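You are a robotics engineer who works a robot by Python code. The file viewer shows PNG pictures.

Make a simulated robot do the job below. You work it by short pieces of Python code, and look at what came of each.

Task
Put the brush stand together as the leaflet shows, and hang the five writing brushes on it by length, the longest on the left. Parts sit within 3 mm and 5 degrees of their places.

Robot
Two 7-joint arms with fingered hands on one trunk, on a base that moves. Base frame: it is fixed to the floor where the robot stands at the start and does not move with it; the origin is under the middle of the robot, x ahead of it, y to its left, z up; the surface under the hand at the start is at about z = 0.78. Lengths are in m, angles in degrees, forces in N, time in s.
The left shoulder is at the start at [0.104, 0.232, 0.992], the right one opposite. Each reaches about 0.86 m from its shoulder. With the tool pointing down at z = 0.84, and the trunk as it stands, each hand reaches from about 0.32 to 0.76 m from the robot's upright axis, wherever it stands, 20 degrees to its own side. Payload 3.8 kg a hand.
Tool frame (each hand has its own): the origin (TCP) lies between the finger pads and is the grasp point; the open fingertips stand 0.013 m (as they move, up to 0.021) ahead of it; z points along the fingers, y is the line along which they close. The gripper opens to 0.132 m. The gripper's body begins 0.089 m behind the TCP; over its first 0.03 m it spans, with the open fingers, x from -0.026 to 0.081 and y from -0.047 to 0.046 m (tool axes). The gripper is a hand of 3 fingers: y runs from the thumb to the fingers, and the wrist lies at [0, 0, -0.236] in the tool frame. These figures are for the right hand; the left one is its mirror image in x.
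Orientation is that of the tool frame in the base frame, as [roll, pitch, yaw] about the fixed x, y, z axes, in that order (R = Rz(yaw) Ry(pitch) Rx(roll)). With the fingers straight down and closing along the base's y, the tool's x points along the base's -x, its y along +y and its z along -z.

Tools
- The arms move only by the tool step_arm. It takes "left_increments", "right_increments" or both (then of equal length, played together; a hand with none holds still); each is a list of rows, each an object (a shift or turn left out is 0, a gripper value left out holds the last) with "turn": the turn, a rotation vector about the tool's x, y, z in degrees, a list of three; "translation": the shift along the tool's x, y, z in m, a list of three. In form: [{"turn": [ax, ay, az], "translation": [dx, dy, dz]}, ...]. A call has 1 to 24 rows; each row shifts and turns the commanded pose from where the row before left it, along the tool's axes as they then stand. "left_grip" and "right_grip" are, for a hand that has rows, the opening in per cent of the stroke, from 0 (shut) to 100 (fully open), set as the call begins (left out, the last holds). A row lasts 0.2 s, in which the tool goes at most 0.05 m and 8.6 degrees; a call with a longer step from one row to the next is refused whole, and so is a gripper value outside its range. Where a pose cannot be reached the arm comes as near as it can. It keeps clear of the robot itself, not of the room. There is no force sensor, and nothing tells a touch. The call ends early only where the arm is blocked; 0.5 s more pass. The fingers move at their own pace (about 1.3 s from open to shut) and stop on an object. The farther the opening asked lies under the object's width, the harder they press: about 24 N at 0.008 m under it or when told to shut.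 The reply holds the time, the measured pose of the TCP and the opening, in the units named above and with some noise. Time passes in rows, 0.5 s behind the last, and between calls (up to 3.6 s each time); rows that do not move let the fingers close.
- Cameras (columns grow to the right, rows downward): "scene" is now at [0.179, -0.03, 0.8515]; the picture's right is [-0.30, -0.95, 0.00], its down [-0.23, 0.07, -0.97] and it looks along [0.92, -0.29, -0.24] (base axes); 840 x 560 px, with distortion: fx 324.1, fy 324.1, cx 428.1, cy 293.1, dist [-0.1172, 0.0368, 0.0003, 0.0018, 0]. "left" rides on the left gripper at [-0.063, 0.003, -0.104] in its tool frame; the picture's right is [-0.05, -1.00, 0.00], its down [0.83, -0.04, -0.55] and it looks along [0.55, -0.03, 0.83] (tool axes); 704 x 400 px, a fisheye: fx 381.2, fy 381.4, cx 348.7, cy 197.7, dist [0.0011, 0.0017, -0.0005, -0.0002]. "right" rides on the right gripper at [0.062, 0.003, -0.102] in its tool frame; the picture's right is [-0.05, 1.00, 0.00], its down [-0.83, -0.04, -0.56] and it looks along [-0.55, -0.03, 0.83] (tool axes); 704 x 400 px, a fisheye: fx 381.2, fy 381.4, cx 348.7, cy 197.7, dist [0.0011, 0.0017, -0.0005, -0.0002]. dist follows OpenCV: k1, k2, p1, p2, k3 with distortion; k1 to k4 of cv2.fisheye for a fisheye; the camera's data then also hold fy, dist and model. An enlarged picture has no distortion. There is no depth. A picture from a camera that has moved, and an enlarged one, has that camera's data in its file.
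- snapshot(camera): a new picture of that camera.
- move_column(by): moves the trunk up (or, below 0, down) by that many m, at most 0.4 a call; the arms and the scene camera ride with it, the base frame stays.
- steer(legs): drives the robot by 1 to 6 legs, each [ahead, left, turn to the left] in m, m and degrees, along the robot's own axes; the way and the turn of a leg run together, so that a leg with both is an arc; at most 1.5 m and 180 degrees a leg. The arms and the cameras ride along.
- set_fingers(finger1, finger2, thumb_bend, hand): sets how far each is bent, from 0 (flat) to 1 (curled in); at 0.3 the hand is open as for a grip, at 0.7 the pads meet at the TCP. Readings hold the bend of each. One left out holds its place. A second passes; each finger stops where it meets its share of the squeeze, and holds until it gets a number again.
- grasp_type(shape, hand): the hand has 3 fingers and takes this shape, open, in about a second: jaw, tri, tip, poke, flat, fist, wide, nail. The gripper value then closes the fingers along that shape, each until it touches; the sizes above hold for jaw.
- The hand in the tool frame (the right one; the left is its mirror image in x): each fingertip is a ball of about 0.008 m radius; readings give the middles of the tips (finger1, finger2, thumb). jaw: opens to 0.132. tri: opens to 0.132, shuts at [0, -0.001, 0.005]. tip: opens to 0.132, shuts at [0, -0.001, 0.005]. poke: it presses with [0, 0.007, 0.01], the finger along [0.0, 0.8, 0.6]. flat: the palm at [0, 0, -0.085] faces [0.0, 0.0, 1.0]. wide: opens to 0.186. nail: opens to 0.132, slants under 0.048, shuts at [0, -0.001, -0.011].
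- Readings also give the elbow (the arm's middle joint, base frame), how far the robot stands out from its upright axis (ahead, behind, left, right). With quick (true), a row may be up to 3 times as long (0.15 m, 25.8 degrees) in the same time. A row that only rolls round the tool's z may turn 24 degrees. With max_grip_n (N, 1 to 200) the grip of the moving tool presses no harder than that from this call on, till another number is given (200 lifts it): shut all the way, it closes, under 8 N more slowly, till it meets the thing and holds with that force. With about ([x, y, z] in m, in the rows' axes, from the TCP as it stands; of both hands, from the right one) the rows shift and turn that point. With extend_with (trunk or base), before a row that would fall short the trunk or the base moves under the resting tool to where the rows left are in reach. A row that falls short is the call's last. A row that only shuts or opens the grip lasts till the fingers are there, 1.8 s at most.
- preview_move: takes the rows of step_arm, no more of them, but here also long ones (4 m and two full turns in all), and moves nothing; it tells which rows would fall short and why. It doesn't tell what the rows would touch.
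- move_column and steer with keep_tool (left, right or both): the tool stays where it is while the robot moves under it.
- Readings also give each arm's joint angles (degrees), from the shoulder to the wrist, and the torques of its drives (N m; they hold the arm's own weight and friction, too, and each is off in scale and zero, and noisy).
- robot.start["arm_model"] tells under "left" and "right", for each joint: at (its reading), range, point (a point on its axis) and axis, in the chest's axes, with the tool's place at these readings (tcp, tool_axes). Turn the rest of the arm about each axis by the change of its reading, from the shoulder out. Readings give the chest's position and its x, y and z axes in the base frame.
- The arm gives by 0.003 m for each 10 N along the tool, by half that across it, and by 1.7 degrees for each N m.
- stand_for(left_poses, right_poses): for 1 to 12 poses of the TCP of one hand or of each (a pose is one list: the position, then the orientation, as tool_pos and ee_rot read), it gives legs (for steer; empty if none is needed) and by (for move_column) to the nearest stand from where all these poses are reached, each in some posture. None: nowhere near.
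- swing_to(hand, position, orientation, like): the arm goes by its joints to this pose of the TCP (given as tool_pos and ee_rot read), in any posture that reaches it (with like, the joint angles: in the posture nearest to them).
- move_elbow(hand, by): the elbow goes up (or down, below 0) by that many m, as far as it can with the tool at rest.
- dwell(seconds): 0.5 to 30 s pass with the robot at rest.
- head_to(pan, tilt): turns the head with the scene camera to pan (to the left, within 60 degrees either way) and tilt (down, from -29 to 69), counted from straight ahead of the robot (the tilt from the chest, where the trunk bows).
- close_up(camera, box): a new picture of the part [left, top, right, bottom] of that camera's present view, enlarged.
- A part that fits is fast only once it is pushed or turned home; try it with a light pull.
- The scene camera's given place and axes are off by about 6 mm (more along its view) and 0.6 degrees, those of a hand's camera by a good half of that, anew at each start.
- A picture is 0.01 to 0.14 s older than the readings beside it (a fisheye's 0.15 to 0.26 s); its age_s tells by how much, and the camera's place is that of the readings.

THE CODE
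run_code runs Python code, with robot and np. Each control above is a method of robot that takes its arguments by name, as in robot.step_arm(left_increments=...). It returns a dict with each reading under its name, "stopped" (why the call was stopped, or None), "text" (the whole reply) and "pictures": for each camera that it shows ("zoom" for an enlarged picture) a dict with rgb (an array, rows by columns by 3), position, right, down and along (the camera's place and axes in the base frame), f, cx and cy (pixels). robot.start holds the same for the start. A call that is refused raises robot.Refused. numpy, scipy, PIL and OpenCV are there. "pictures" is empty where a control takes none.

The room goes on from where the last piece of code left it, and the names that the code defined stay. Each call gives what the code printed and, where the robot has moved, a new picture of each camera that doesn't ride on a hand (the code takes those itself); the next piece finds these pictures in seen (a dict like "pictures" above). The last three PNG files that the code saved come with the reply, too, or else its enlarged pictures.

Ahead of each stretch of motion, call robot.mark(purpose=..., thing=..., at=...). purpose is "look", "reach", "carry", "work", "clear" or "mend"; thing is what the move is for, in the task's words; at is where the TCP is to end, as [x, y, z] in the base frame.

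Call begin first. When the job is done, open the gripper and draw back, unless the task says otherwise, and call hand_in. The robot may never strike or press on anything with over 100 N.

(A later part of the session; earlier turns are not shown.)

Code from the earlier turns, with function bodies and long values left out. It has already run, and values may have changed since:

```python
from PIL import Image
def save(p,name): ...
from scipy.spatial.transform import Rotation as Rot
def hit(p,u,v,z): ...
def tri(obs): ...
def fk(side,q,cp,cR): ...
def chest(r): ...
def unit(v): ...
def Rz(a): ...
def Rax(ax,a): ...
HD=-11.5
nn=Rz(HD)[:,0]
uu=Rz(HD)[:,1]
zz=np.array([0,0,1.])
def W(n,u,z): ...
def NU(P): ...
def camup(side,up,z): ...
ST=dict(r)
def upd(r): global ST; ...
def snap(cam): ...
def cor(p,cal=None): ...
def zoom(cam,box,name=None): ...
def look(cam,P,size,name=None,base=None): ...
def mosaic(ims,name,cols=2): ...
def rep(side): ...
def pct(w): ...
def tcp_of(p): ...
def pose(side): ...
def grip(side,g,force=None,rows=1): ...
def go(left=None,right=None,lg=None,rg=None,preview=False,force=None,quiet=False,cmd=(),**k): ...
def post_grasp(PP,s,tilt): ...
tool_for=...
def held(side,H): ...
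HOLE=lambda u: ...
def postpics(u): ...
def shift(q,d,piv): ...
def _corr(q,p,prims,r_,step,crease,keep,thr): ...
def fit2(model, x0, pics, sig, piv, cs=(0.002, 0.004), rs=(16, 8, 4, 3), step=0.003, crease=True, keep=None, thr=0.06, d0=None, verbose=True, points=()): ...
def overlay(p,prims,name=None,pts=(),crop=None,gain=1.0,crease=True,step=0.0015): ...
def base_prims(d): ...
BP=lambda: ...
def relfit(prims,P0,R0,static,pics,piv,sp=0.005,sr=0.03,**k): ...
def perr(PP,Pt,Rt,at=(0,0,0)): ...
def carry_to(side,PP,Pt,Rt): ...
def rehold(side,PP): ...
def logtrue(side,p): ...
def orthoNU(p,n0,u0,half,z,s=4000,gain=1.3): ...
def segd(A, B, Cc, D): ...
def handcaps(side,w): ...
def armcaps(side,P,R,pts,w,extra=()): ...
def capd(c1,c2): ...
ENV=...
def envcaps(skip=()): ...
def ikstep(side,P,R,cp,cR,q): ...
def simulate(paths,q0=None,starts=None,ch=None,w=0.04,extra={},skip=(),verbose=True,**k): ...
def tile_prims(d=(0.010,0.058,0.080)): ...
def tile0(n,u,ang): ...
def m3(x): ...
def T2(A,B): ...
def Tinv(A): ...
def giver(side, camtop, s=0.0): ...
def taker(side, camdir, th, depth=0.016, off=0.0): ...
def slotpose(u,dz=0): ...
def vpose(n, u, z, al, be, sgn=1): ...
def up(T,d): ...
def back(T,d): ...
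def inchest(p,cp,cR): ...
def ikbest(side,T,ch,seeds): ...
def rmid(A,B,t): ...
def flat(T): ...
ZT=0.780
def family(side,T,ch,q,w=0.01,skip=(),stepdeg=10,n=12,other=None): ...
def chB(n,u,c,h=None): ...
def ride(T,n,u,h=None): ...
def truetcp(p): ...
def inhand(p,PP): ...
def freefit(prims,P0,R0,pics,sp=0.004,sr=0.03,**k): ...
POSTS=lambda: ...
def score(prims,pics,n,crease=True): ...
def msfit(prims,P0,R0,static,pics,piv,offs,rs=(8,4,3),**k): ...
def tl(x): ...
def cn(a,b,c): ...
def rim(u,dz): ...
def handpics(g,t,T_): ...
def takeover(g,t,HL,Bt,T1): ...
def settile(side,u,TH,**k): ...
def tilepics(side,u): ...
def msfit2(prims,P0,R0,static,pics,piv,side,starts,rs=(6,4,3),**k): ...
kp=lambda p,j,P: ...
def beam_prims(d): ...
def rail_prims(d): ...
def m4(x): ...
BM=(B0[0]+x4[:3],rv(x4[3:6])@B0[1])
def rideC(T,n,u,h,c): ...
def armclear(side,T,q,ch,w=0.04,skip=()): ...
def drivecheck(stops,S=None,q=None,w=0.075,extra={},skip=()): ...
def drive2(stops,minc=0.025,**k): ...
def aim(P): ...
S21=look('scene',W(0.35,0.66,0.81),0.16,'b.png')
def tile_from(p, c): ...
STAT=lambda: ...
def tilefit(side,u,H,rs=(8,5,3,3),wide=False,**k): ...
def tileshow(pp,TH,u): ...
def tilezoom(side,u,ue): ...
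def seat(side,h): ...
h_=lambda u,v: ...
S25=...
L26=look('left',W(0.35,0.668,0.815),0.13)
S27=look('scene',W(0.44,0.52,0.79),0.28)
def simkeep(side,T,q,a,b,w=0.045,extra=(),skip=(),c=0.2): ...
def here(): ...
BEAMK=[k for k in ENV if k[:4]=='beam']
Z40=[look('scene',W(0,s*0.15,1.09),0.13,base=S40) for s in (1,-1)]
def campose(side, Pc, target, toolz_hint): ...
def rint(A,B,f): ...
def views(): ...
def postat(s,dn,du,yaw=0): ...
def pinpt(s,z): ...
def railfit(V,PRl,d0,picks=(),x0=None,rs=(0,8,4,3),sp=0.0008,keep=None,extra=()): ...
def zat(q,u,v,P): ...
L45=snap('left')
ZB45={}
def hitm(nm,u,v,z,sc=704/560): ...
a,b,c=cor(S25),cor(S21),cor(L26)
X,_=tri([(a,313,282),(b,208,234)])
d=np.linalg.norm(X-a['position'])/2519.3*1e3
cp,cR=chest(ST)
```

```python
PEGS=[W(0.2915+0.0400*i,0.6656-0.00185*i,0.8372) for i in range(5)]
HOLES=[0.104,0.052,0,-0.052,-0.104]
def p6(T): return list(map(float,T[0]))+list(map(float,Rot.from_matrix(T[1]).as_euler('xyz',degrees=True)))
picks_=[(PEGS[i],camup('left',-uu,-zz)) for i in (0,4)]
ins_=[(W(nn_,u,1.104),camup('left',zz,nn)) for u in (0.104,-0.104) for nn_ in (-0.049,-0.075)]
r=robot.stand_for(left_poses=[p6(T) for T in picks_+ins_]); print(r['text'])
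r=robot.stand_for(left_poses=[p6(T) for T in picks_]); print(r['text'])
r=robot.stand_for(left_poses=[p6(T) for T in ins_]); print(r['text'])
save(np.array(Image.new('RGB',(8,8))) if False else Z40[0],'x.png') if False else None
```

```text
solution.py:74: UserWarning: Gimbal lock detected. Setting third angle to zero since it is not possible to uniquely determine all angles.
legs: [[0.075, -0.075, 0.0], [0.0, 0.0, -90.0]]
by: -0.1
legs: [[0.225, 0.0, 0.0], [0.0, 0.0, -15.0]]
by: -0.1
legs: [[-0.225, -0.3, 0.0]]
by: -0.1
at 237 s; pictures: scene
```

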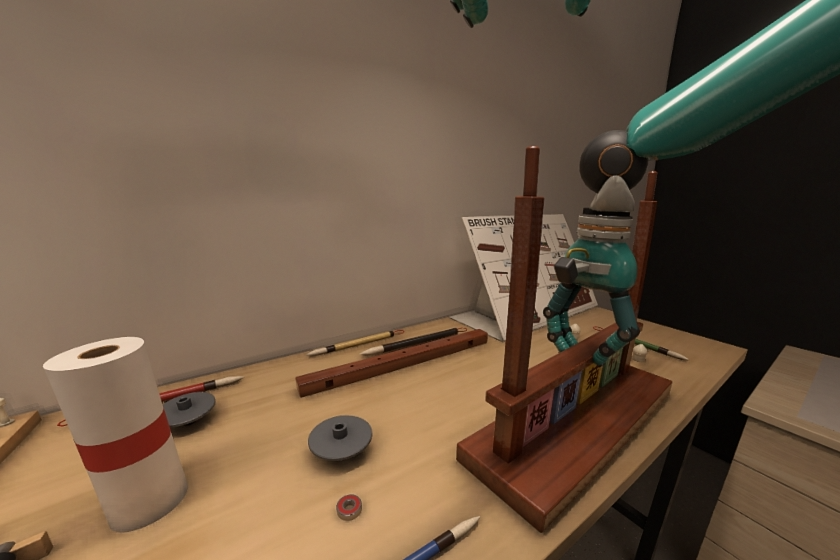

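```python
print(ENV['postL'],ENV['tiles'],ENV['beam11'])
ENV['rail']=(W(0,0.165,0.887),W(0,-0.165,0.887),0.017)
byaw=np.degrees(np.arctan2(BM[1][1,2],BM[1][0,2])); print('beam yaw',byaw-HD)
def beamgrasp(lean,BMp=None,dz=0.004):
    P,R=BMp or BM
    R0=Rz(byaw-HD)@camup('left',uu,-zz)      # camera on the +u side
    Rg=Rax(Rz(byaw-HD)@nn,-lean)@R0
    return np.r_[P[:2],ZT+0.0125+dz]-Rg[:,2]*0.001,Rg
for lean in (0,15,20):
    G=beamgrasp(lean); print(lean,(Rz(-HD)@G[1][:,2]).round(2))
G=beamgrasp(15)
Pr,Rr=pose('right'); L0=pose('left')
pathR=[up((Pr,Rr),0.04),(W(-0.06,-0.005,0.97),Rr),(W(-0.14,-0.05,1.0),Rr)]
Lm=(W(0.16,0.26,1.08),Rax(uu,-15)@Rax(nn,-20)@Rz(60)@camup('left',uu,-zz)) 
for yaw in (-30,-60):
  Lm=(W(0.16,0.26,1.08),Rax(uu,-15)@Rax(nn,-22)@Rz(yaw)@camup('left',uu,-zz)); print('yaw',yaw,(Rz(-HD)@Lm[1][:,2]).round(2),(Rz(-HD)@-Lm[1][:,0]).round(2))
  pathL=[(W(0.07,0.25,1.2),rint(L0[1],Lm[1],0.5)),Lm]
  s=simulate({'right':pathR,'left':pathL},w={'left':0.045,'right':0.045},skip=('rail','tiles','tiles2'))
  for B in [(-0.35,0.22,HD-30),(-0.36,0.16,HD-25),(-0.36,0.10,HD-20)]:
    q=simkeep('left',Lm,s['q']['left'],here(),B)
    Rr_=ride(pathR[-1],*B)
    s2=simulate({'left':[back(G,0.12),back(G,0.03),G]},q0={'left':q,'right':s['q']['right']},starts={'left':Lm,'right':Rr_},ch=chB(B[0],B[1],0.2,B[2]),w=0.045,skip=BEAMK); print(NU(Rr_[0]))
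```

```text
(array([0.3092, 0.0332, 0.81  ]), array([0.3092, 0.0332, 1.125 ]), 0.014) (array([0.3044, 0.0087, 0.86  ]), array([ 0.2566, -0.2367,  0.86  ]), 0.02) (array([ 0.5391, -0.2646,  0.8045]), array([0.6516, 0.1129, 0.8038]), 0.003)
beam yaw -5.5690747969383665
0 [ 0.  0. -1.]
15 [-0.03 -0.26 -0.97]
20 [-0.03 -0.34 -0.94]
yaw -30 [ 0.24 -0.37 -0.9 ] [ 0.57  0.8  -0.18]
n 12 ikerr 0.0106 env (np.float64(0.052), 'right', 'cam', 'postL', 0) self (np.float64(0.132), 'thtip', 'fore1', 0) margin {'right': (0, 2), 'left': (29, 2)} {'right': ([73.0, 147.0, -87.0, 132.0, 109.0, -66.0, 6.0], [-0.41, -0.05, 1.34]), 'left': ([111.0, 6.0, -66.0, 55.0, -89.0, 72.0, 32.0], [-0.05, 0.6, 1.25])}
keep 0.0001 (np.float64(0.146), 'f2b', 'postL', np.float64(0.0)) [ 82. 101. -58. 127. -80.  66.  47.] [0.01 0.63 1.28]
n 11 ikerr 0.0 env (np.float64(0.11), 'left', 'upper', 'roll', 10) self (np.float64(0.352), 'upper', 'upper', 0) margin {'left': (21, 4)} {'left': ([75.0, 42.0, -71.0, 52.0, -86.0, 64.0, 45.0], [0.11, 0.38, 1.1])}
[-0.4853 -0.3015  1.    ]
keep 0.0001 (np.float64(0.146), 'f2b', 'postL', np.float64(0.0)) [ 78. 103. -57. 123. -75.  65.  34.] [-0.04  0.61  1.28]
n 11 ikerr 0.0001 env (np.float64(0.129), 'left', 'upper', 'postL', 10) self (np.float64(0.353), 'upper', 'upper', 8) margin {'left': (25, 4)} {'left': ([75.0, 41.0, -70.0, 49.0, -85.0, 66.0, 38.0], [0.08, 0.35, 1.1])}
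[-0.4494 -0.3713  1.    ]
keep 0.0001 (np.float64(0.146), 'f2b', 'postL', np.float64(0.0)) [ 76. 104. -56. 118. -71.  65.  23.] [-0.09  0.58  1.28]
n 11 ikerr 0.0001 env (np.float64(0.1), 'left', 'upper', 'postL', 10) self (np.float64(0.353), 'upper', 'upper', 8) margin {'left': (29, 4)} {'left': ([75.0, 41.0, -70.0, 48.0, -84.0, 67.0, 32.0], [0.06, 0.33, 1.1])}
[-0.4027 -0.4371  1.    ]
yaw -60 [ 0.24 -0.37 -0.9 ] [0.88 0.46 0.04]
n 9 ikerr 0.0101 env (np.float64(0.052), 'right', 'cam', 'postL', 0) self (np.float64(0.132), 'thtip', 'fore1', 0) margin {'right': (0, 2), 'left': (29, 2)} {'right': ([88.0, 147.0, -95.0, 132.0, 104.0, -75.0, 9.0], [-0.42, -0.07, 1.3]), 'left': ([111.0, 6.0, -67.0, 55.0, -88.0, 72.0, 2.0], [-0.05, 0.6, 1.25])}
keep 0.0001 (np.float64(0.152), 'plate', 'postL', np.float64(1.0)) [ 84. 101. -60. 127. -80.  66.  17.] [0.01 0.63 1.28]
n 13 ikerr 0.0 env (np.float64(0.112), 'left', 'upper', 'roll', 12) self (np.float64(0.351), 'upper', 'upper', 8) margin {'left': (19, 4)} {'left': ([75.0, 42.0, -73.0, 52.0, -84.0, 64.0, 45.0], [0.11, 0.38, 1.11])}
[-0.4853 -0.3015  1.    ]
keep 0.0001 (np.float64(0.152), 'plate', 'postL', np.float64(1.0)) [ 81. 103. -59. 123. -75.  64.   4.] [-0.04  0.61  1.28]
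n 13 ikerr 0.0 env (np.float64(0.129), 'left', 'upper', 'postL', 12) self (np.float64(0.351), 'upper', 'upper', 8) margin {'left': (24, 4)} {'left': ([75.0, 42.0, -73.0, 49.0, -83.0, 65.0, 38.0], [0.08, 0.35, 1.11])}
[-0.4494 -0.3713  1.    ]
keep 0.0001 (np.float64(0.152), 'plate', 'postL', np.float64(1.0)) [ 78. 104. -58. 118. -71.  64.  -7.] [-0.09  0.58  1.28]
n 13 ikerr 0.0 env (np.float64(0.1), 'left', 'upper', 'postL', 12) self (np.float64(0.351), 'upper', 'upper', 8) margin {'left': (28, 4)} {'left': ([75.0, 41.0, -72.0, 48.0, -82.0, 67.0, 32.0], [0.06, 0.33, 1.11])}
[-0.4027 -0.4371  1.    ]
at 237 s; pictures: none, as the robot has not moved
```

```python
B=(-0.36,0.10,HD-20); M=(-0.60,0.0,HD-20)
Lm=(W(0.16,0.26,1.08),Rax(uu,-15)@Rax(nn,-22)@Rz(-40)@camup('left',uu,-zz))
pathL=[(W(0.07,0.25,1.2),rint(L0[1],Lm[1],0.5)),Lm]
pathR=[up((Pr,Rr),0.04),(W(-0.045,0.0,1.02),Rax(uu,-10)@Rr)]
s=simulate({'right':pathR,'left':pathL},w={'left':0.045,'right':0.045},skip=('rail','tiles','tiles2'))
print((Rz(-HD)@pathR[-1][1][:,2]).round(2))
q=simkeep('left',Lm,s['q']['left'],here(),B)
drivecheck([B],S={'left':(W(-0.3,1.0,1.5),Lm[1]),'right':pathR[-1]},q=s['q'],w=0.045)
Rr_=ride(pathR[-1],*B); chb=chB(B[0],B[1],0.2,B[2]); chm=chB(M[0],M[1],0.2,M[2])
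s2=simulate({'left':[back(G,0.12),back(G,0.03),G]},q0={'left':q,'right':s['q']['right']},starts={'left':Lm,'right':Rr_},ch=chb,w=0.045,skip=BEAMK); print(NU(Rr_[0]))
# beam frame when mounted: x=-n, z=up
RBM=np.stack([-nn,np.cross(zz,-nn),zz],1)
Hb=(G[1].T@(BM[0]-G[0]),G[1].T@BM[1]); print(Hb[0])
BX={'left':[('beam',tuple(Hb[0]+Hb[1][:,1]*0.185),tuple(Hb[0]-Hb[1][:,1]*0.185),0.018)]}
Tm=tool_for(W(0,0,1.1045),RBM,Hb); print('mount tool',NU(Tm[0]),(Rz(-HD)@Tm[1]).round(2))
Tride=tool_for(W(0.24,0.10,1.20),Rax(uu,25)@RBM,Hb); print((Rz(-HD)@Tride[1][:,2]).round(2))
Rpark=(W(-0.16,-0.32,1.08),Rax(uu,-25)@Rz(-30)@Rr)
s3=simulate({'left':[up(G,0.07),(W(0.275,0.10,1.05),rint(G[1],Tride[1],0.35)),Tride],'right':[Rpark]},q0=s2['q'],starts=s2['starts'],ch=chb,w=0.03,skip=BEAMK,extra=BX)
d=W(M[0],M[1],0)-W(B[0],B[1],0)
st={k:(v[0]+d,v[1]) for k,v in s3['starts'].items()}
for Pc,hint in [(W(-0.07,-0.38,1.14),nn),(W(-0.07,-0.38,1.14),nn-0.6*zz),(W(-0.07,-0.38,1.16),nn+0.6*zz),(W(-0.07,-0.38,1.14),-zz)]:
    RO=campose('right',Pc,W(0,-0.1,1.12),hint); print(NU(RO[0]),(Rz(-HD)@RO[1][:,2]).round(2))
    s4=simulate({'left':[up(Tm,0.05)],'right':[RO]},q0=s3['q'],starts=st,ch=chm,w={'left':0.03,'right':0.045},skip=BEAMK)
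```

```text
n 11 ikerr 0.0002 env (np.float64(0.052), 'right', 'cam', 'postL', 0) self (np.float64(0.134), 'thtip', 'fore1', 0) margin {'right': (6, 2), 'left': (29, 2)} {'right': ([57.0, 141.0, -67.0, 133.0, 113.0, -53.0, 17.0], [-0.36, -0.05, 1.37]), 'left': ([111.0, 6.0, -66.0, 55.0, -89.0, 72.0, 22.0], [-0.05, 0.6, 1.25])}
[ 0.19  0.01 -0.98]
keep 0.0001 (np.float64(0.151), 'plate', 'postL', np.float64(0.0)) [ 76. 104. -56. 118. -71.  64.  13.] [-0.09  0.58  1.28]
drive [[0.033, -0.345, -28.43]] (np.float64(0.021), 'right:f2c', 'postR', 1, 6)
n 11 ikerr 0.0001 env (np.float64(0.1), 'left', 'upper', 'postL', 10) self (np.float64(0.354), 'upper', 'upper', 0) margin {'left': (29, 4)} {'left': ([75.0, 41.0, -71.0, 48.0, -83.0, 67.0, 32.0], [0.06, 0.33, 1.1])}
[-0.2954 -0.4383  1.02  ]
[-0.0006 -0.      0.0031]
mount tool [-0.0032  0.0003  1.1046] [[-0.26 -0.03  0.97]
 [-0.97 -0.   -0.26]
 [ 0.01 -1.   -0.03]]
[ 0.86 -0.26 -0.44]
n 13 ikerr 0.0002 env (np.float64(0.033), 'left', 'beam', 'leaf0', 0) self (np.float64(0.351), 'upper', 'upper', 11) margin {'left': (19, 4), 'right': (3, 4)} {'left': ([100.0, 75.0, -68.0, 125.0, -133.0, 79.0, 90.0], [0.02, 0.46, 1.28]), 'right': ([65.0, 126.0, -46.0, 141.0, 109.0, -54.0, 52.0], [-0.55, -0.38, 1.34])}
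[-0.0362 -0.2646  1.1313] [ 0.74  0.67 -0.05]
n 19 ikerr 0.0189 env (np.float64(0.079), 'left', 'cam', 'postL', 18) self (np.float64(0.231), 'f2b', 'f2tip', 18) margin {'left': (0, 5), 'right': (6, 4)} {'left': ([141.0, 51.0, -141.0, 132.0, -164.0, 84.0, 146.0], [-0.25, 0.22, 1.41]), 'right': ([65.0, 55.0, -46.0, 89.0, 138.0, -23.0, 113.0], [-0.5, -0.51, 1.11])}
[-0.0371 -0.2646  1.1288] [ 0.66  0.67 -0.34]
n 21 ikerr 0.0187 env (np.float64(0.079), 'left', 'cam', 'postL', 20) self (np.float64(0.228), 'f2b', 'f2tip', 20) margin {'left': (0, 5), 'right': (5, 4)} {'left': ([141.0, 50.0, -142.0, 132.0, -164.0, 84.0, 147.0], [-0.25, 0.22, 1.41]), 'right': ([77.0, 57.0, -51.0, 85.0, 121.0, -39.0, 162.0], [-0.48, -0.5, 1.16])}
[-0.0368 -0.265   1.1457] [0.66 0.73 0.18]
n 17 ikerr 0.0182 env (np.float64(0.079), 'left', 'cam', 'postL', 16) self (np.float64(0.232), 'f2tip', 'thtip', 16) margin {'left': (0, 5), 'right': (6, 4)} {'left': ([141.0, 50.0, -142.0, 132.0, -164.0, 84.0, 147.0], [-0.25, 0.22, 1.42]), 'right': ([58.0, 45.0, -33.0, 81.0, 150.0, -34.0, 63.0], [-0.48, -0.48, 1.05])}
[-0.0414 -0.2637  1.1269] [ 0.19  0.77 -0.61]
n 25 ikerr 0.0392 env (np.float64(0.079), 'left', 'cam', 'postL', 24) self (np.float64(0.225), 'f2b', 'f2tip', 24) margin {'left': (0, 5), 'right': (0, 5)} {'left': ([140.0, 51.0, -141.0, 132.0, -164.0, 84.0, 146.0], [-0.24, 0.22, 1.41]), 'right': ([104.0, 27.0, -89.0, 7.0, 160.0, -98.0, 172.0], [-0.35, -0.34, 1.22])}
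at 237 s; pictures: none, as the robot has not moved
```

```python
for lean in (0,15):
  G=beamgrasp(lean); print('==== lean',lean)
  s2=simulate({'left':[back(G,0.12),back(G,0.03),G]},q0={'left':q,'right':s['q']['right']},starts={'left':Lm,'right':Rr_},ch=chb,w=0.045,skip=BEAMK)
  Hb=(G[1].T@(BM[0]-G[0]),G[1].T@BM[1]); Tm=tool_for(W(0,0,1.1045),RBM,Hb)
  BX={'left':[('beam',tuple(Hb[0]+Hb[1][:,1]*0.185),tuple(Hb[0]-Hb[1][:,1]*0.185),0.018)]}
  for M in [(-0.60,0.10,HD-20),(-0.58,0.18,HD-20),(-0.62,0.16,HD-20),(-0.60,0.22,HD-30),(-0.66,0.10,HD-20)]:
    print('--',M)
    Tr_M=tool_for(W(0.02,0.0,1.21),Rax(uu,30)@RBM,Hb)
    D=Rz(B[2]-M[2]); Tride=(W(B[0],B[1],0)+D@(Tr_M[0]-W(M[0],M[1],0)),D@Tr_M[1])
    s3=simulate({'left':[up(G,0.07),(W(0.275,0.09,1.08),rint(G[1],Tride[1],0.4)),Tride]},q0=s2['q'],starts=s2['starts'],ch=chb,w=0.03,skip=BEAMK,extra=BX)
    D2=Rz(M[2]-B[2]); st={k:(W(M[0],M[1],0)+D2@(v[0]-W(B[0],B[1],0)),D2@v[1]) for k,v in s3['starts'].items()}
    s4=simulate({'left':[up(Tm,0.06),Tm]},q0=s3['q'],starts=st,ch=chB(M[0],M[1],0.2,M[2]),w=0.03,skip=BEAMK)
```

```text
==== lean 0
n 11 ikerr 0.0001 env (np.float64(0.057), 'left', 'upper', 'postL', 10) self (np.float64(0.354), 'upper', 'upper', 8) margin {'left': (28, 4)} {'left': ([80.0, 33.0, -74.0, 41.0, -94.0, 76.0, 38.0], [0.06, 0.28, 1.11])}
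-- (-0.6, 0.1, np.float64(-31.030302582477596))
n 13 ikerr 0.0001 env (np.float64(0.033), 'left', 'beam', 'leaf0', 0) self (np.float64(0.351), 'upper', 'upper', 12) margin {'left': (20, 6)} {'left': ([114.0, 47.0, -77.0, 97.0, -127.0, 95.0, 90.0], [0.05, 0.3, 1.31])}
n 7 ikerr 0.0 env (np.float64(0.107), 'left', 'cam', 'postL', 6) self (np.float64(0.33), 'fore1', 'upper', 4) margin {'left': (1, 5)} {'left': ([109.0, 37.0, -105.0, 109.0, -162.0, 107.0, 123.0], [-0.18, 0.25, 1.26])}
-- (-0.58, 0.18, np.float64(-31.030302582477596))
n 14 ikerr 0.0001 env (np.float64(0.033), 'left', 'beam', 'leaf0', 0) self (np.float64(0.351), 'upper', 'upper', 13) margin {'left': (20, 6)} {'left': ([118.0, 33.0, -79.0, 83.0, -126.0, 95.0, 92.0], [0.04, 0.22, 1.32])}
n 7 ikerr 0.0002 env (np.float64(0.107), 'left', 'cam', 'postL', 6) self (np.float64(0.293), 'fore1', 'upper', 4) margin {'left': (9, 5)} {'left': ([113.0, 23.0, -106.0, 96.0, -154.0, 105.0, 124.0], [-0.19, 0.25, 1.27])}
-- (-0.62, 0.16, np.float64(-31.030302582477596))
n 14 ikerr 0.0001 env (np.float64(0.033), 'left', 'beam', 'leaf0', 0) self (np.float64(0.351), 'upper', 'upper', 13) margin {'left': (24, 6)} {'left': ([115.0, 36.0, -78.0, 80.0, -128.0, 91.0, 87.0], [0.05, 0.24, 1.31])}
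n 7 ikerr 0.0002 env (np.float64(0.107), 'left', 'cam', 'postL', 6) self (np.float64(0.336), 'fore1', 'upper', 4) margin {'left': (4, 5)} {'left': ([110.0, 28.0, -104.0, 94.0, -160.0, 100.0, 120.0], [-0.21, 0.26, 1.25])}
-- (-0.6, 0.22, np.float64(-41.030302582477596))
n 13 ikerr 0.0001 env (np.float64(0.033), 'left', 'beam', 'leaf0', 0) self (np.float64(0.351), 'upper', 'upper', 12) margin {'left': (18, 6)} {'left': ([116.0, 39.0, -81.0, 81.0, -127.0, 97.0, 92.0], [0.05, 0.25, 1.32])}
n 7 ikerr 0.0002 env (np.float64(0.107), 'left', 'cam', 'postL', 6) self (np.float64(0.349), 'fore1', 'upper', 4) margin {'left': (8, 6)} {'left': ([111.0, 29.0, -107.0, 93.0, -153.0, 106.0, 124.0], [-0.18, 0.25, 1.26])}
-- (-0.66, 0.1, np.float64(-31.030302582477596))
n 13 ikerr 0.0001 env (np.float64(0.033), 'left', 'beam', 'leaf0', 0) self (np.float64(0.351), 'upper', 'upper', 10) margin {'left': (27, 6)} {'left': ([112.0, 45.0, -77.0, 84.0, -130.0, 87.0, 83.0], [0.06, 0.29, 1.3])}
n 7 ikerr 0.0002 env (np.float64(0.107), 'left', 'cam', 'postL', 6) self (np.float64(0.351), 'upper', 'upper', 4) margin {'left': (3, 5)} {'left': ([112.0, 37.0, -111.0, 99.0, -161.0, 94.0, 125.0], [-0.24, 0.25, 1.28])}
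==== lean 15
n 11 ikerr 0.0001 env (np.float64(0.1), 'left', 'upper', 'postL', 10) self (np.float64(0.354), 'upper', 'upper', 0) margin {'left': (29, 4)} {'left': ([75.0, 41.0, -71.0, 48.0, -83.0, 67.0, 32.0], [0.06, 0.33, 1.1])}
-- (-0.6, 0.1, np.float64(-31.030302582477596))
n 13 ikerr 0.0001 env (np.float64(0.033), 'left', 'beam', 'leaf0', 0) self (np.float64(0.351), 'upper', 'upper', 12) margin {'left': (34, 6)} {'left': ([108.0, 57.0, -72.0, 106.0, -128.0, 81.0, 88.0], [0.05, 0.36, 1.3])}
n 7 ikerr 0.0 env (np.float64(0.075), 'left', 'cam', 'postL', 6) self (np.float64(0.35), 'upper', 'upper', 6) margin {'left': (1, 5)} {'left': ([128.0, 36.0, -131.0, 118.0, -163.0, 89.0, 146.0], [-0.21, 0.24, 1.35])}
-- (-0.58, 0.18, np.float64(-31.030302582477596))
n 14 ikerr 0.0001 env (np.float64(0.033), 'left', 'beam', 'leaf0', 0) self (np.float64(0.351), 'upper', 'upper', 11) margin {'left': (32, 6)} {'left': ([113.0, 43.0, -75.0, 96.0, -129.0, 83.0, 91.0], [0.05, 0.28, 1.31])}
n 7 ikerr 0.0 env (np.float64(0.075), 'left', 'cam', 'postL', 6) self (np.float64(0.314), 'fore1', 'upper', 4) margin {'left': (0, 5)} {'left': ([117.0, 31.0, -113.0, 107.0, -163.0, 93.0, 130.0], [-0.18, 0.29, 1.29])}
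-- (-0.62, 0.16, np.float64(-31.030302582477596))
n 14 ikerr 0.0 env (np.float64(0.033), 'left', 'beam', 'leaf0', 0) self (np.float64(0.351), 'upper', 'upper', 11) margin {'left': (35, 5)} {'left': ([110.0, 46.0, -74.0, 92.0, -129.0, 78.0, 86.0], [0.06, 0.3, 1.3])}
n 7 ikerr 0.0 env (np.float64(0.075), 'left', 'cam', 'postL', 6) self (np.float64(0.35), 'upper', 'upper', 4) margin {'left': (1, 5)} {'left': ([120.0, 33.0, -120.0, 105.0, -163.0, 86.0, 134.0], [-0.22, 0.28, 1.31])}
-- (-0.6, 0.22, np.float64(-41.030302582477596))
n 13 ikerr 0.0001 env (np.float64(0.033), 'left', 'beam', 'leaf0', 0) self (np.float64(0.351), 'upper', 'upper', 10) margin {'left': (30, 6)} {'left': ([112.0, 49.0, -76.0, 95.0, -130.0, 85.0, 92.0], [0.06, 0.31, 1.3])}
n 7 ikerr 0.0 env (np.float64(0.075), 'left', 'cam', 'postL', 6) self (np.float64(0.351), 'upper', 'upper', 6) margin {'left': (2, 5)} {'left': ([113.0, 37.0, -112.0, 106.0, -162.0, 95.0, 128.0], [-0.16, 0.3, 1.29])}
-- (-0.66, 0.1, np.float64(-31.030302582477596))
n 13 ikerr 0.0001 env (np.float64(0.033), 'left', 'beam', 'leaf0', 0) self (np.float64(0.352), 'upper', 'upper', 12) margin {'left': (35, 5)} {'left': ([106.0, 55.0, -72.0, 94.0, -129.0, 73.0, 80.0], [0.06, 0.35, 1.29])}
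n 7 ikerr 0.0 env (np.float64(0.075), 'left', 'cam', 'postL', 6) self (np.float64(0.349), 'upper', 'upper', 4) margin {'left': (0, 5)} {'left': ([130.0, 33.0, -140.0, 107.0, -164.0, 77.0, 151.0], [-0.28, 0.22, 1.36])}
at 237 s; pictures: none, as the robot has not moved
```

```python
def beamgraspR(lean,BMp=None,dz=0.004,du=0.0):
    P,R=BMp or BM
    R0=Rz(byaw-HD)@camup('right',uu,-zz)
    Rg=Rax(Rz(byaw-HD)@nn,lean)@R0
    return np.r_[P[:2],ZT+0.0125+dz]-Rg[:,2]*0.001+Rz(byaw-HD)@uu*du,Rg
Rk=(W(0.03,0.0,0.965),Rr)
pathR=[up((Pr,Rr),0.035),Rk]
s=simulate({'right':pathR},w=0.045,skip=('rail','tiles','tiles2'))
for lean in (0,12):
  G=beamgraspR(lean); print('=== lean',lean,(Rz(-HD)@G[1][:,2]).round(2))
  for B in [(-0.34,0.30,HD+15),(-0.34,0.24,HD+15),(-0.34,0.30,HD+25),(-0.34,0.24,HD+25),(-0.35,0.20,HD+30),(-0.35,0.26,HD+35)]:
    print('--',B[:2],round(B[2]-HD))
    q=simkeep('right',Rk,s['q']['right'],here(),B,skip=('rail','tiles','tiles2'))
    s2=simulate({'right':[(W(0.22,0.07,0.93),G[1]),back(G,0.07),G]},q0={'right':q},starts={'right':Rk,'left':ride(pose('left'),*B)},ch=chB(B[0],B[1],0.2,B[2]),w=0.042,skip=BEAMK)
```

```text
n 4 ikerr 0.0 env (np.float64(0.052), 'right', 'cam', 'postL', 0) self (np.float64(0.111), 'thb', 'fore1', 3) margin {'right': (24, 4)} {'right': ([52.0, 115.0, -58.0, 115.0, 106.0, -68.0, 25.0], [-0.24, -0.09, 1.3])}
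=== lean 0 [ 0.  0. -1.]
-- (-0.34, 0.3) 15
keep 0.0002 (np.float64(0.056), 'cam', 'postL', np.float64(0.0)) [ 53. 115. -53. 136. 101. -69.  55.] [-0.16 -0.21  1.3 ]
n 11 ikerr 0.0 env (np.float64(-0.03), 'right', 'upper', 'postR', 5) self (np.float64(0.008), 'thtip', 'fore1', 0) margin {'right': (12, 4)} {'right': ([65.0, 53.0, -60.0, 62.0, 79.0, -79.0, 41.0], [0.04, -0.05, 1.1])}
-- (-0.34, 0.24) 15
keep 0.0 (np.float64(0.037), 'fore2', 'postR', np.float64(1.0)) [ 58. 102. -49. 138.  97. -78.  70.] [-0.11 -0.26  1.25]
n 11 ikerr 0.0 env (np.float64(-0.042), 'right', 'upper', 'postR', 5) self (np.float64(-0.019), 'thtip', 'fore1', 0) margin {'right': (11, 4)} {'right': ([69.0, 47.0, -62.0, 60.0, 77.0, -80.0, 46.0], [0.05, -0.07, 1.09])}
-- (-0.34, 0.3) 25
keep 0.0002 (np.float64(0.056), 'cam', 'postL', np.float64(0.0)) [ 51. 135. -64. 142. 105. -54.  49.] [-0.16 -0.17  1.36]
n 11 ikerr 0.0 env (np.float64(-0.001), 'right', 'upper', 'postR', 6) self (np.float64(0.057), 'thb', 'fore1', 1) margin {'right': (6, 4)} {'right': ([55.0, 70.0, -58.0, 76.0, 84.0, -74.0, 47.0], [0.06, -0.07, 1.12])}
-- (-0.34, 0.24) 25
keep 0.0002 (np.float64(0.056), 'cam', 'postL', np.float64(0.0)) [ 28. 130. -35. 144. 106. -53.  63.] [-0.11 -0.2   1.37]
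n 11 ikerr 0.0001 env (np.float64(-0.059), 'right', 'upper', 'postR', 5) self (np.float64(0.008), 'thtip', 'fore1', 1) margin {'right': (5, 4)} {'right': ([51.0, 58.0, -41.0, 74.0, 70.0, -86.0, 51.0], [0.06, -0.09, 1.07])}
-- (-0.35, 0.2) 30
keep 0.0028 (np.float64(0.056), 'cam', 'postL', np.float64(0.0)) [  8. 147. -23. 144. 120. -35.  60.] [-0.09 -0.14  1.44]
n 11 ikerr 0.0737 env (np.float64(0.047), 'right', 'thtip', 'rail', 0) self (np.float64(0.002), 'thb', 'fore1', 1) margin {'right': (0, 2)} {'right': ([-66.0, 147.0, 35.0, 87.0, 127.0, -36.0, 50.0], [0.06, -0.08, 1.29])}
-- (-0.35, 0.26) 35
keep 0.0123 (np.float64(0.056), 'cam', 'postL', np.float64(0.0)) [ 35. 147. -62. 144. 116. -40.  44.] [-0.12 -0.13  1.42]
n 11 ikerr 0.0001 env (np.float64(-0.004), 'right', 'upper', 'postR', 6) self (np.float64(0.08), 'thb', 'fore1', 1) margin {'right': (1, 4)} {'right': ([37.0, 75.0, -39.0, 82.0, 80.0, -77.0, 53.0], [0.07, -0.09, 1.11])}
=== lean 12 [ 0.02  0.21 -0.98]
-- (-0.34, 0.3) 15
keep 0.0002 (np.float64(0.056), 'cam', 'postL', np.float64(0.0)) [ 53. 115. -53. 136. 101. -69.  55.] [-0.16 -0.21  1.3 ]
n 11 ikerr 0.0 env (np.float64(-0.041), 'right', 'upper', 'postR', 6) self (np.float64(0.013), 'thtip', 'fore1', 0) margin {'right': (13, 4)} {'right': ([62.0, 58.0, -58.0, 63.0, 90.0, -71.0, 34.0], [0.02, -0.07, 1.1])}
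-- (-0.34, 0.24) 15
keep 0.0 (np.float64(0.037), 'fore2', 'postR', np.float64(1.0)) [ 58. 102. -49. 138.  97. -78.  70.] [-0.11 -0.26  1.25]
n 11 ikerr 0.0 env (np.float64(-0.057), 'right', 'upper', 'postR', 6) self (np.float64(-0.018), 'thtip', 'fore1', 0) margin {'right': (11, 4)} {'right': ([64.0, 52.0, -58.0, 63.0, 86.0, -72.0, 40.0], [0.04, -0.1, 1.09])}
-- (-0.34, 0.3) 25
keep 0.0002 (np.float64(0.056), 'cam', 'postL', np.float64(0.0)) [ 51. 135. -64. 142. 105. -54.  49.] [-0.16 -0.17  1.36]
n 11 ikerr 0.0 env (np.float64(-0.008), 'right', 'upper', 'postR', 8) self (np.float64(0.066), 'thb', 'fore1', 0) margin {'right': (6, 4)} {'right': ([54.0, 76.0, -62.0, 76.0, 98.0, -62.0, 38.0], [0.05, -0.09, 1.13])}
-- (-0.34, 0.24) 25
keep 0.0002 (np.float64(0.056), 'cam', 'postL', np.float64(0.0)) [ 28. 130. -35. 144. 106. -53.  63.] [-0.11 -0.2   1.37]
n 11 ikerr 0.0001 env (np.float64(-0.072), 'right', 'upper', 'postR', 6) self (np.float64(0.016), 'thb', 'fore1', 0) margin {'right': (5, 4)} {'right': ([45.0, 62.0, -37.0, 76.0, 79.0, -76.0, 45.0], [0.05, -0.12, 1.07])}
-- (-0.35, 0.2) 30
keep 0.0028 (np.float64(0.056), 'cam', 'postL', np.float64(0.0)) [  8. 147. -23. 144. 120. -35.  60.] [-0.09 -0.14  1.44]
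n 11 ikerr 0.0589 env (np.float64(0.047), 'right', 'thtip', 'rail', 0) self (np.float64(0.012), 'thb', 'fore1', 0) margin {'right': (0, 2)} {'right': ([-66.0, 147.0, 30.0, 86.0, 150.0, -27.0, 29.0], [0.06, -0.08, 1.29])}
-- (-0.35, 0.26) 35
keep 0.0123 (np.float64(0.056), 'cam', 'postL', np.float64(0.0)) [ 35. 147. -62. 144. 116. -40.  44.] [-0.12 -0.13  1.42]
n 11 ikerr 0.0 env (np.float64(-0.007), 'right', 'upper', 'postR', 9) self (np.float64(0.094), 'thb', 'fore1', 1) margin {'right': (1, 4)} {'right': ([38.0, 84.0, -50.0, 83.0, 98.0, -59.0, 44.0], [0.07, -0.12, 1.14])}
at 237 s; pictures: none, as the robot has not moved
```

```python
def flipq(q):
    q=np.array(q,float); w=lambda a:(a+180)%360-180
    q[4]=w(q[4]+180); q[5]=-q[5]; q[6]=w(q[6]+180); return q
def simswing(side,q0,q1,ch,w=0.045,skip=(),other=None):
    A=fk(side,q0,*ch)[0]; Bp=fk(side,q1,*ch)[0]; dev=0; zmin=9; worst=(9,); sw=(9,); tr=[]
    for t in np.linspace(0,1,21):
        q=np.array(q0)*(1-t)+np.array(q1)*t; P,R,pts,_=fk(side,q,*ch); d=Bp-A; f=np.clip((P-A)@d/(d@d),0,1)
        dev=max(dev,np.linalg.norm(P-A-f*d)); zmin=min(zmin,P[2]); c=armcaps(side,P,R,pts,w); dd=capd(c,envcaps(skip)); tr.append(NU(P).round(2).tolist())
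        if dd[0]<worst[0]: worst=(round(dd[0],3),dd[1],dd[2],round(t,2))
        if other: 
            dd=capd(c,other)
            if dd[0]<sw[0]: sw=(round(dd[0],3),dd[1],dd[2],round(t,2))
    print('swing dev',round(dev,3),'zmin',round(zmin,3),worst,sw,tr[::4])
ch0=chest(ST); qL=np.array(ST['left_joint angles'])
oth=armcaps('right',*Rk,fk('right',s['q']['right'],*ch0)[2],0.045)
for Pm,ly,lx in [(W(0.2,0.25,1.2),-35,-25),(W(0.22,0.22,1.18),-40,-30),(W(0.18,0.3,1.2),-30,-25),(W(0.24,0.2,1.2),-45,-35)]:
    Lm=(Pm,Rax(uu,lx)@Rax(nn,ly)@Rz(-20)@camup('left',uu,-zz)); print('z',(Rz(-HD)@Lm[1][:,2]).round(2))
    s1=simulate({'left':[Lm]},w=0.045,verbose=False); q1=flipq(s1['q']['left']); print(s1['err'],q1.round())
    simswing('left',qL,q1,ch0,other=oth)
```

```text
z [ 0.35 -0.57 -0.74]
0.0001756615319732102 [ 115.    9.  -56.   49.   91.  -67. -150.]
swing dev 0.274 zmin 1.2 (np.float64(0.068), 'f2tip', 'postL', np.float64(0.05)) (np.float64(0.059), 'f1tip', 'fore2', np.float64(0.3)) [[-0.01, 0.18, 1.23], [-0.12, 0.11, 1.24], [-0.1, 0.06, 1.4], [0.08, 0.1, 1.48], [0.24, 0.19, 1.36], [0.2, 0.25, 1.2]]
z [ 0.38 -0.64 -0.66]
1.8141575747171914e-05 [ 112.    5.  -56.   46.   88.  -58. -155.]
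swing dev 0.26 zmin 1.18 (np.float64(0.065), 'f1tip', 'postL', np.float64(0.1)) (np.float64(0.055), 'f1tip', 'fore2', np.float64(0.3)) [[-0.01, 0.18, 1.23], [-0.12, 0.11, 1.23], [-0.1, 0.06, 1.38], [0.08, 0.09, 1.46], [0.24, 0.17, 1.35], [0.22, 0.22, 1.18]]
z [ 0.37 -0.5  -0.78]
9.537938198866059e-05 [ 114.   18.  -59.   65.   90.  -71. -141.]
swing dev 0.261 zmin 1.2 (np.float64(0.069), 'f2tip', 'postL', np.float64(0.05)) (np.float64(0.06), 'thtip', 'upper', np.float64(0.25)) [[-0.01, 0.18, 1.23], [-0.12, 0.11, 1.24], [-0.11, 0.08, 1.39], [0.07, 0.12, 1.47], [0.22, 0.22, 1.36], [0.18, 0.3, 1.2]]
z [ 0.41 -0.71 -0.58]
5.206736049940187e-05 [ 113.    0.  -52.   35.   90.  -53. -167.]
swing dev 0.274 zmin 1.2 (np.float64(0.067), 'f1tip', 'postL', np.float64(0.1)) (np.float64(0.05), 'f1tip', 'fore2', np.float64(0.3)) [[-0.01, 0.18, 1.23], [-0.12, 0.1, 1.24], [-0.1, 0.05, 1.39], [0.09, 0.08, 1.47], [0.25, 0.16, 1.37], [0.24, 0.2, 1.2]]
at 237 s; pictures: none, as the robot has not moved
```

```python
B=(-0.36,0.10,HD-20); chb=chB(B[0],B[1],0.2,B[2])
pathR=[up((Pr,Rr),0.04),(W(-0.055,0.0,1.02),Rax(uu,-8)@Rr)]
def toolpose(side,P,z,cam): return (P,camup(side,cam,unit(z)))
for Pi,zi in [(W(0.07,0.14,1.28),0.25*nn-0.9*uu-0.35*zz),(W(0.06,0.13,1.28),0.2*nn-0.9*uu-0.3*zz)]:
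  Li=toolpose('left',Pi,zi,nn+zz+0.3*uu)
  s=simulate({'left':[Li],'right':pathR},w=0.045,skip=('rail','tiles','tiles2'))
  oth=armcaps('right',*pathR[-1],fk('right',s['q']['right'],*ch0)[2],0.045)
  for Pm,ly,lx in [(W(0.2,0.22,1.2),-42,-25),(W(0.22,0.2,1.2),-45,-28)]:
    Lm=(Pm,Rax(uu,lx)@Rax(nn,ly)@Rz(-30)@camup('left',uu,-zz))
    s1=simulate({'left':[Lm]},q0=s['q'],starts=s['starts'],w=0.045,verbose=False); q1=flipq(s1['q']['left']); print(round(s1['err'],4),q1.round())
    simswing('left',s['q']['left'],q1,ch0,other=oth)
q=simkeep('left',Lm,q1,here(),B)
Rr_=ride(pathR[-1],*B)
drivecheck([B],S={'left':(W(-0.3,1.0,1.5),Lm[1]),'right':pathR[-1]},q=s['q'],w=0.045)
for lean in (15,):
  G=beamgrasp(lean); print('==== lean',lean)
  s2=simulate({'left':[back(G,0.12),back(G,0.03),G]},q0={'left':q,'right':s['q']['right']},starts={'left':Lm,'right':Rr_},ch=chb,w=0.045,skip=BEAMK)
  Hb=(G[1].T@(BM[0]-G[0]),G[1].T@BM[1]); Tm=tool_for(W(0,0,1.1045),RBM,Hb)
  BX={'left':[('beam',tuple(Hb[0]+Hb[1][:,1]*0.185),tuple(Hb[0]-Hb[1][:,1]*0.185),0.018)]}
  for M in [(-0.60,0.10,HD-20),(-0.62,0.0,HD-20),(-0.66,0.05,HD-20)]:
    print('--',M)
    Tr_M=tool_for(W(0.02,0.0,1.21),Rax(uu,30)@RBM,Hb)
    D=Rz(B[2]-M[2]); Tride=(W(B[0],B[1],0)+D@(Tr_M[0]-W(M[0],M[1],0)),D@Tr_M[1])
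    s3=simulate({'left':[up(G,0.07),(W(0.275,0.09,1.08),rint(G[1],Tride[1],0.4)),Tride]},q0=s2['q'],starts=s2['starts'],ch=chb,w=0.03,skip=BEAMK,extra=BX)
    D2=Rz(M[2]-B[2]); st={k:(W(M[0],M[1],0)+D2@(v[0]-W(B[0],B[1],0)),D2@v[1]) for k,v in s3['starts'].items()}
    s4=simulate({'left':[up(Tm,0.06),Tm]},q0=s3['q'],starts=st,ch=chB(M[0],M[1],0.2,M[2]),w=0.03,skip=BEAMK)
```

```text
n 8 ikerr 0.0002 env (np.float64(0.052), 'right', 'cam', 'postL', 0) self (np.float64(0.108), 'thtip', 'fore1', 3) margin {'left': (33, 2), 'right': (5, 2)} {'left': ([112.0, 12.0, -55.0, 78.0, -97.0, 40.0, -28.0], [-0.05, 0.63, 1.27]), 'right': ([57.0, 142.0, -67.0, 134.0, 115.0, -54.0, 16.0], [-0.36, -0.04, 1.38])}
0.0 [ 114.    6.  -55.   46.   95.  -61. -164.]
swing dev 0.204 zmin 1.2 (np.float64(0.124), 'f2b', 'postL', np.float64(0.0)) (np.float64(0.132), 'thtip', 'fore1', np.float64(0.05)) [[0.07, 0.14, 1.28], [0.05, 0.12, 1.37], [0.13, 0.14, 1.44], [0.24, 0.19, 1.41], [0.28, 0.22, 1.3], [0.2, 0.22, 1.2]]
0.0001 [ 115.    1.  -53.   35.   96.  -57. -174.]
swing dev 0.206 zmin 1.2 (np.float64(0.124), 'f2b', 'postL', np.float64(0.0)) (np.float64(0.132), 'thtip', 'fore1', np.float64(0.05)) [[0.07, 0.14, 1.28], [0.06, 0.11, 1.37], [0.14, 0.14, 1.44], [0.26, 0.19, 1.41], [0.3, 0.21, 1.29], [0.22, 0.2, 1.2]]
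n 8 ikerr 0.0002 env (np.float64(0.052), 'right', 'cam', 'postL', 0) self (np.float64(0.102), 'thtip', 'fore1', 3) margin {'left': (33, 2), 'right': (5, 2)} {'left': ([110.0, 11.0, -55.0, 78.0, -95.0, 37.0, -31.0], [-0.05, 0.63, 1.26]), 'right': ([57.0, 142.0, -67.0, 134.0, 115.0, -54.0, 16.0], [-0.36, -0.04, 1.38])}
0.0 [ 114.    6.  -56.   46.   95.  -61. -164.]
swing dev 0.201 zmin 1.2 (np.float64(0.118), 'f2b', 'postL', np.float64(0.0)) (np.float64(0.123), 'thtip', 'fore1', np.float64(0.05)) [[0.06, 0.13, 1.28], [0.05, 0.11, 1.37], [0.13, 0.14, 1.44], [0.24, 0.19, 1.4], [0.28, 0.22, 1.29], [0.2, 0.22, 1.2]]
0.0001 [ 115.    1.  -54.   35.   97.  -57. -174.]
swing dev 0.201 zmin 1.2 (np.float64(0.118), 'f2b', 'postL', np.float64(0.0)) (np.float64(0.124), 'thtip', 'fore1', np.float64(0.05)) [[0.06, 0.13, 1.28], [0.06, 0.11, 1.37], [0.15, 0.14, 1.43], [0.26, 0.19, 1.4], [0.29, 0.21, 1.29], [0.22, 0.2, 1.2]]
keep 0.0021 (np.float64(0.176), 'f2c', 'postL', np.float64(1.0)) [  58.   92.  -21.  104.  114.  -62. -170.] [-0.05  0.56  1.23]
drive [[0.033, -0.345, -28.43]] (np.float64(0.029), 'right:f2c', 'postR', 1, 6)
==== lean 15
n 12 ikerr 0.0001 env (np.float64(0.1), 'left', 'upper', 'postL', 11) self (np.float64(0.355), 'upper', 'upper', 9) margin {'left': (6, 7)} {'left': ([70.0, 39.0, -57.0, 48.0, 86.0, -73.0, -148.0], [0.06, 0.33, 1.08])}
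-- (-0.6, 0.1, np.float64(-31.030302582477596))
n 13 ikerr 0.0001 env (np.float64(0.033), 'left', 'beam', 'leaf0', 0) self (np.float64(0.352), 'upper', 'upper', 11) margin {'left': (26, 7)} {'left': ([99.0, 53.0, -59.0, 105.0, 46.0, -88.0, -98.0], [0.07, 0.35, 1.25])}
n 7 ikerr 0.0 env (np.float64(0.075), 'left', 'cam', 'postL', 6) self (np.float64(0.352), 'upper', 'upper', 0) margin {'left': (22, 6)} {'left': ([85.0, 49.0, -80.0, 119.0, -7.0, -93.0, -80.0], [-0.17, 0.35, 1.16])}
-- (-0.62, 0.0, np.float64(-31.030302582477596))
n 13 ikerr 0.0001 env (np.float64(0.033), 'left', 'beam', 'leaf0', 0) self (np.float64(0.353), 'upper', 'upper', 8) margin {'left': (26, 7)} {'left': ([90.0, 69.0, -52.0, 113.0, 51.0, -81.0, -105.0], [0.04, 0.44, 1.25])}
n 7 ikerr 0.0 env (np.float64(0.075), 'left', 'cam', 'postL', 6) self (np.float64(0.353), 'upper', 'upper', 0) margin {'left': (15, 4)} {'left': ([69.0, 65.0, -68.0, 128.0, -11.0, -82.0, -85.0], [-0.22, 0.36, 1.14])}
-- (-0.66, 0.05, np.float64(-31.030302582477596))
n 13 ikerr 0.0001 env (np.float64(0.033), 'left', 'beam', 'leaf0', 0) self (np.float64(0.353), 'upper', 'upper', 12) margin {'left': (26, 7)} {'left': ([94.0, 60.0, -56.0, 100.0, 48.0, -79.0, -108.0], [0.06, 0.39, 1.24])}
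n 7 ikerr 0.0 env (np.float64(0.075), 'left', 'cam', 'postL', 6) self (np.float64(0.353), 'upper', 'upper', 0) margin {'left': (28, 4)} {'left': ([75.0, 57.0, -70.0, 115.0, -9.0, -78.0, -85.0], [-0.24, 0.36, 1.14])}
at 237 s; pictures: none, as the robot has not moved
```

```python
Li=toolpose('left',W(0.04,0.15,1.31),0.12*nn-0.95*uu-0.15*zz,nn+zz)
s=simulate({'left':[Li],'right':pathR},w=0.045,skip=('rail','tiles','tiles2'))
oth=armcaps('right',*pathR[-1],fk('right',s['q']['right'],*ch0)[2],0.045)
for q1 in ([110,6,-56,52,92,-50,-140],[112,8,-56,55,88,-48,-135]):
    P1,R1,_,_=fk('left',np.array(q1,float),*ch0); Lm=(P1,R1); print(NU(P1).round(3),(Rz(-HD)@R1[:,2]).round(2),(Rz(-HD)@-R1[:,0]).round(2))
    simswing('left',s['q']['left'],q1,ch0,other=oth)
    q=simkeep('left',Lm,q1,here(),B)
    G=beamgrasp(15)
    s2=simulate({'left':[back(G,0.14),back(G,0.03),G]},q0={'left':q,'right':s['q']['right']},starts={'left':Lm,'right':Rr_},ch=chb,w=0.045,skip=BEAMK)
go(left=[Li],right=pathR,preview=True)
```

```text
n 10 ikerr 0.0001 env (np.float64(0.052), 'right', 'cam', 'postL', 0) self (np.float64(0.118), 'thtip', 'fore1', 4) margin {'left': (33, 2), 'right': (5, 2)} {'left': ([106.0, 15.0, -53.0, 85.0, -90.0, 29.0, -41.0], [-0.04, 0.66, 1.24]), 'right': ([57.0, 142.0, -67.0, 134.0, 114.0, -54.0, 16.0], [-0.36, -0.05, 1.38])}
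[0.196 0.188 1.197] [ 0.34 -0.76 -0.55] [ 0.46  0.65 -0.61]
swing dev 0.166 zmin 1.197 (np.float64(0.137), 'f2b', 'postL', np.float64(0.0)) (np.float64(0.14), 'thtip', 'fore1', np.float64(0.0)) [[0.04, 0.15, 1.31], [0.04, 0.14, 1.38], [0.12, 0.16, 1.42], [0.22, 0.18, 1.38], [0.25, 0.2, 1.28], [0.2, 0.19, 1.2]]
keep 0.0002 (np.float64(0.14), 'f2c', 'postL', np.float64(0.0)) [  60.  102.  -32.  111.  125.  -46. -152.] [-0.08  0.58  1.26]
n 12 ikerr 0.0001 env (np.float64(0.1), 'left', 'upper', 'postL', 11) self (np.float64(0.354), 'upper', 'upper', 6) margin {'left': (24, 7)} {'left': ([73.0, 40.0, -64.0, 48.0, 91.0, -70.0, -148.0], [0.06, 0.33, 1.09])}
[0.2   0.19  1.231] [ 0.41 -0.76 -0.51] [ 0.48  0.65 -0.59]
swing dev 0.16 zmin 1.231 (np.float64(0.137), 'f2b', 'postL', np.float64(0.0)) (np.float64(0.14), 'thtip', 'fore1', np.float64(0.0)) [[0.04, 0.15, 1.31], [0.04, 0.14, 1.38], [0.11, 0.16, 1.43], [0.2, 0.18, 1.4], [0.24, 0.2, 1.32], [0.2, 0.19, 1.23]]
keep 0.0001 (np.float64(0.157), 'f2c', 'postL', np.float64(1.0)) [  63.  104.  -32.  112.  124.  -44. -150.] [-0.09  0.58  1.28]
n 13 ikerr 0.0001 env (np.float64(0.1), 'left', 'upper', 'postL', 12) self (np.float64(0.354), 'upper', 'upper', 6) margin {'left': (24, 7)} {'left': ([73.0, 40.0, -64.0, 48.0, 91.0, -70.0, -148.0], [0.06, 0.33, 1.09])}
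10 rows every row is in reach
left fingertips at the last pose, as now bent (base frame): [[0.39, 0.019, 1.286], [0.373, 0.023, 1.269], [0.315, 0.017, 1.342]]
right fingertips at the last pose, as now bent (base frame): [[0.253, -0.096, 1.018], [0.248, -0.12, 1.017], [0.207, -0.099, 1.011]]
at 237 s; pictures: scene
```

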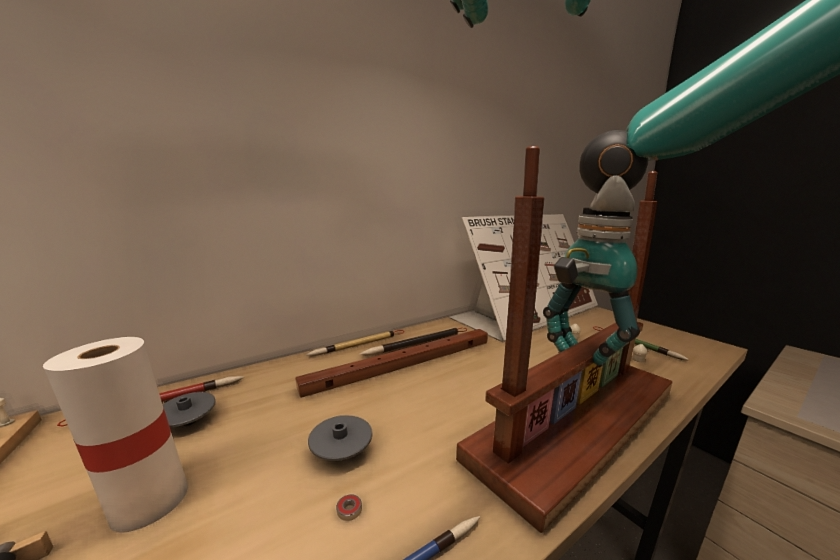

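```python
pathR=[up((Pr,Rr),0.04),(W(-0.02,0.0,1.02),Rax(uu,-4)@Rr),(W(-0.065,-0.01,1.11),Rax(uu,-10)@Rr)]
s=simulate({'left':[Li],'right':pathR},w=0.045,skip=('rail','tiles','tiles2'))
legs,worst=drivecheck([B],S={'left':(W(-0.3,1.0,1.5),Lm[1]),'right':pathR[-1]},q=s['q'],w=0.045)
if s['err']<0.001 and worst[0]>0.035:
    robot.mark(purpose='clear',thing='rail',at=pathR[-1][0].tolist())
    grip('right',pct(0.045),force=200)
    e=go(left=[Li],right=pathR,lg=pct(0.042))
```

```text
n 10 ikerr 0.0002 env (np.float64(0.052), 'right', 'cam', 'postL', 0) self (np.float64(0.101), 'thtip', 'fore1', 4) margin {'left': (33, 2), 'right': (1, 2)} {'left': ([106.0, 15.0, -53.0, 85.0, -90.0, 29.0, -41.0], [-0.04, 0.66, 1.24]), 'right': ([77.0, 146.0, -65.0, 128.0, 120.0, -76.0, 13.0], [-0.41, -0.05, 1.34])}
drive [[0.033, -0.345, -28.43]] (np.float64(0.037), 'left:upper', 'postL', 1, 29)
right width 0.0448 [[0.0114, 0.0307, 0.0044], [-0.0113, 0.0307, 0.0055], [0.0002, -0.0312, 0.0036]] [0.56, 0.57, 0.56]
left tcp nuz [0.0419 0.1481 1.312 ] z [ 0.118 -0.98  -0.161] x [-0.71   0.03  -0.703] w 0.0422 q [106.1, 13.9, -51.6, 83.7, -89.7, 30.6, -42.5] elb [-0.041  0.653  1.235]
   err mm [ 1.9 -1.9  2. ] deg [ 0.34  0.03 -0.35] tq [14.62, 5.12, 6.57, 0.18, -0.1, -1.01, 0.03] t 241.0
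right tcp nuz [-0.0651 -0.0087  1.1086] z [ 0.189  0.003 -0.982] x [0.007 1.    0.004] w 0.0449 q [74.6, 146.4, -63.7, 128.0, 121.0, -74.7, 12.4] elb [-0.406 -0.045  1.35 ]
   err mm [-0.1  1.3 -1.4] deg [-0.11  0.13 -0.14] tq [-0.8, 3.79, 5.33, -3.01, -0.16, 0.11, -0.01] t 241.0
at 241 s; pictures: scene
```

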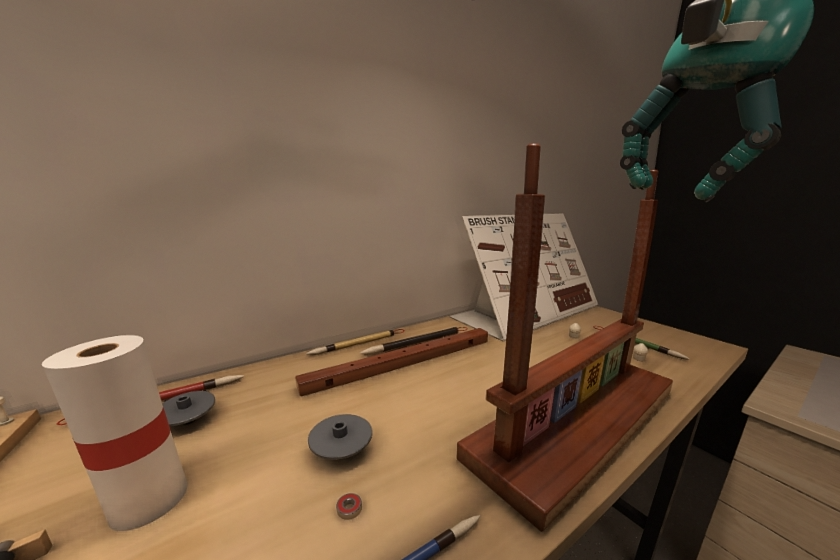

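```python
q1=[110,6,-56,52,92,-50,-140]; P1,R1,_,_=fk('left',np.array(q1,float),*chest(ST)); Lm=(P1,R1)
robot.mark(purpose='reach',thing='top beam',at=G[0].tolist())
try:
    r=upd(robot.swing_to(hand='left',position=p6(Lm)[:3],orientation=p6(Lm)[3:],like=[float(a) for a in q1]))
    print(r['text'][:200]); rep('left')
    q=simkeep('left',pose('left'),ST['left_joint angles'],here(),B)
    drivecheck([B],S={'left':(W(-0.3,1.0,1.5),Lm[1]),'right':pose('right')},w=0.045,skip=('postL','roll'))
except robot.Refused as e: print('refused',e)
```

```text
clock: 245.8
left_tool_pos: [0.5103, 0.0334, 1.1945]
left_ee_rot: [-134.3, -37.6, -136.6]
left_gripper_width: 0.0423
left_shape: jaw
left_bend: [0.58, 0.57, 0.57]
left_fingertips: [[-0.0128, 0.0267, 0
left tcp nuz [0.1968 0.1896 1.195 ] z [ 0.333 -0.762 -0.555] x [-0.46  -0.645  0.61 ] w 0.0423 q [108.0, 4.5, -51.4, 51.3, 87.9, -52.5, -140.8] elb [-0.049  0.6    1.234]
keep 0.0001 (np.float64(0.141), 'f2c', 'postL', np.float64(1.0)) [  49.   98.  -18.  110.  121.  -50. -150.] [-0.08  0.58  1.24]
drive [[0.033, -0.345, -28.43]] (np.float64(0.043), 'right:f2b', 'postR', 1, 5)
at 246 s; pictures: scene
```

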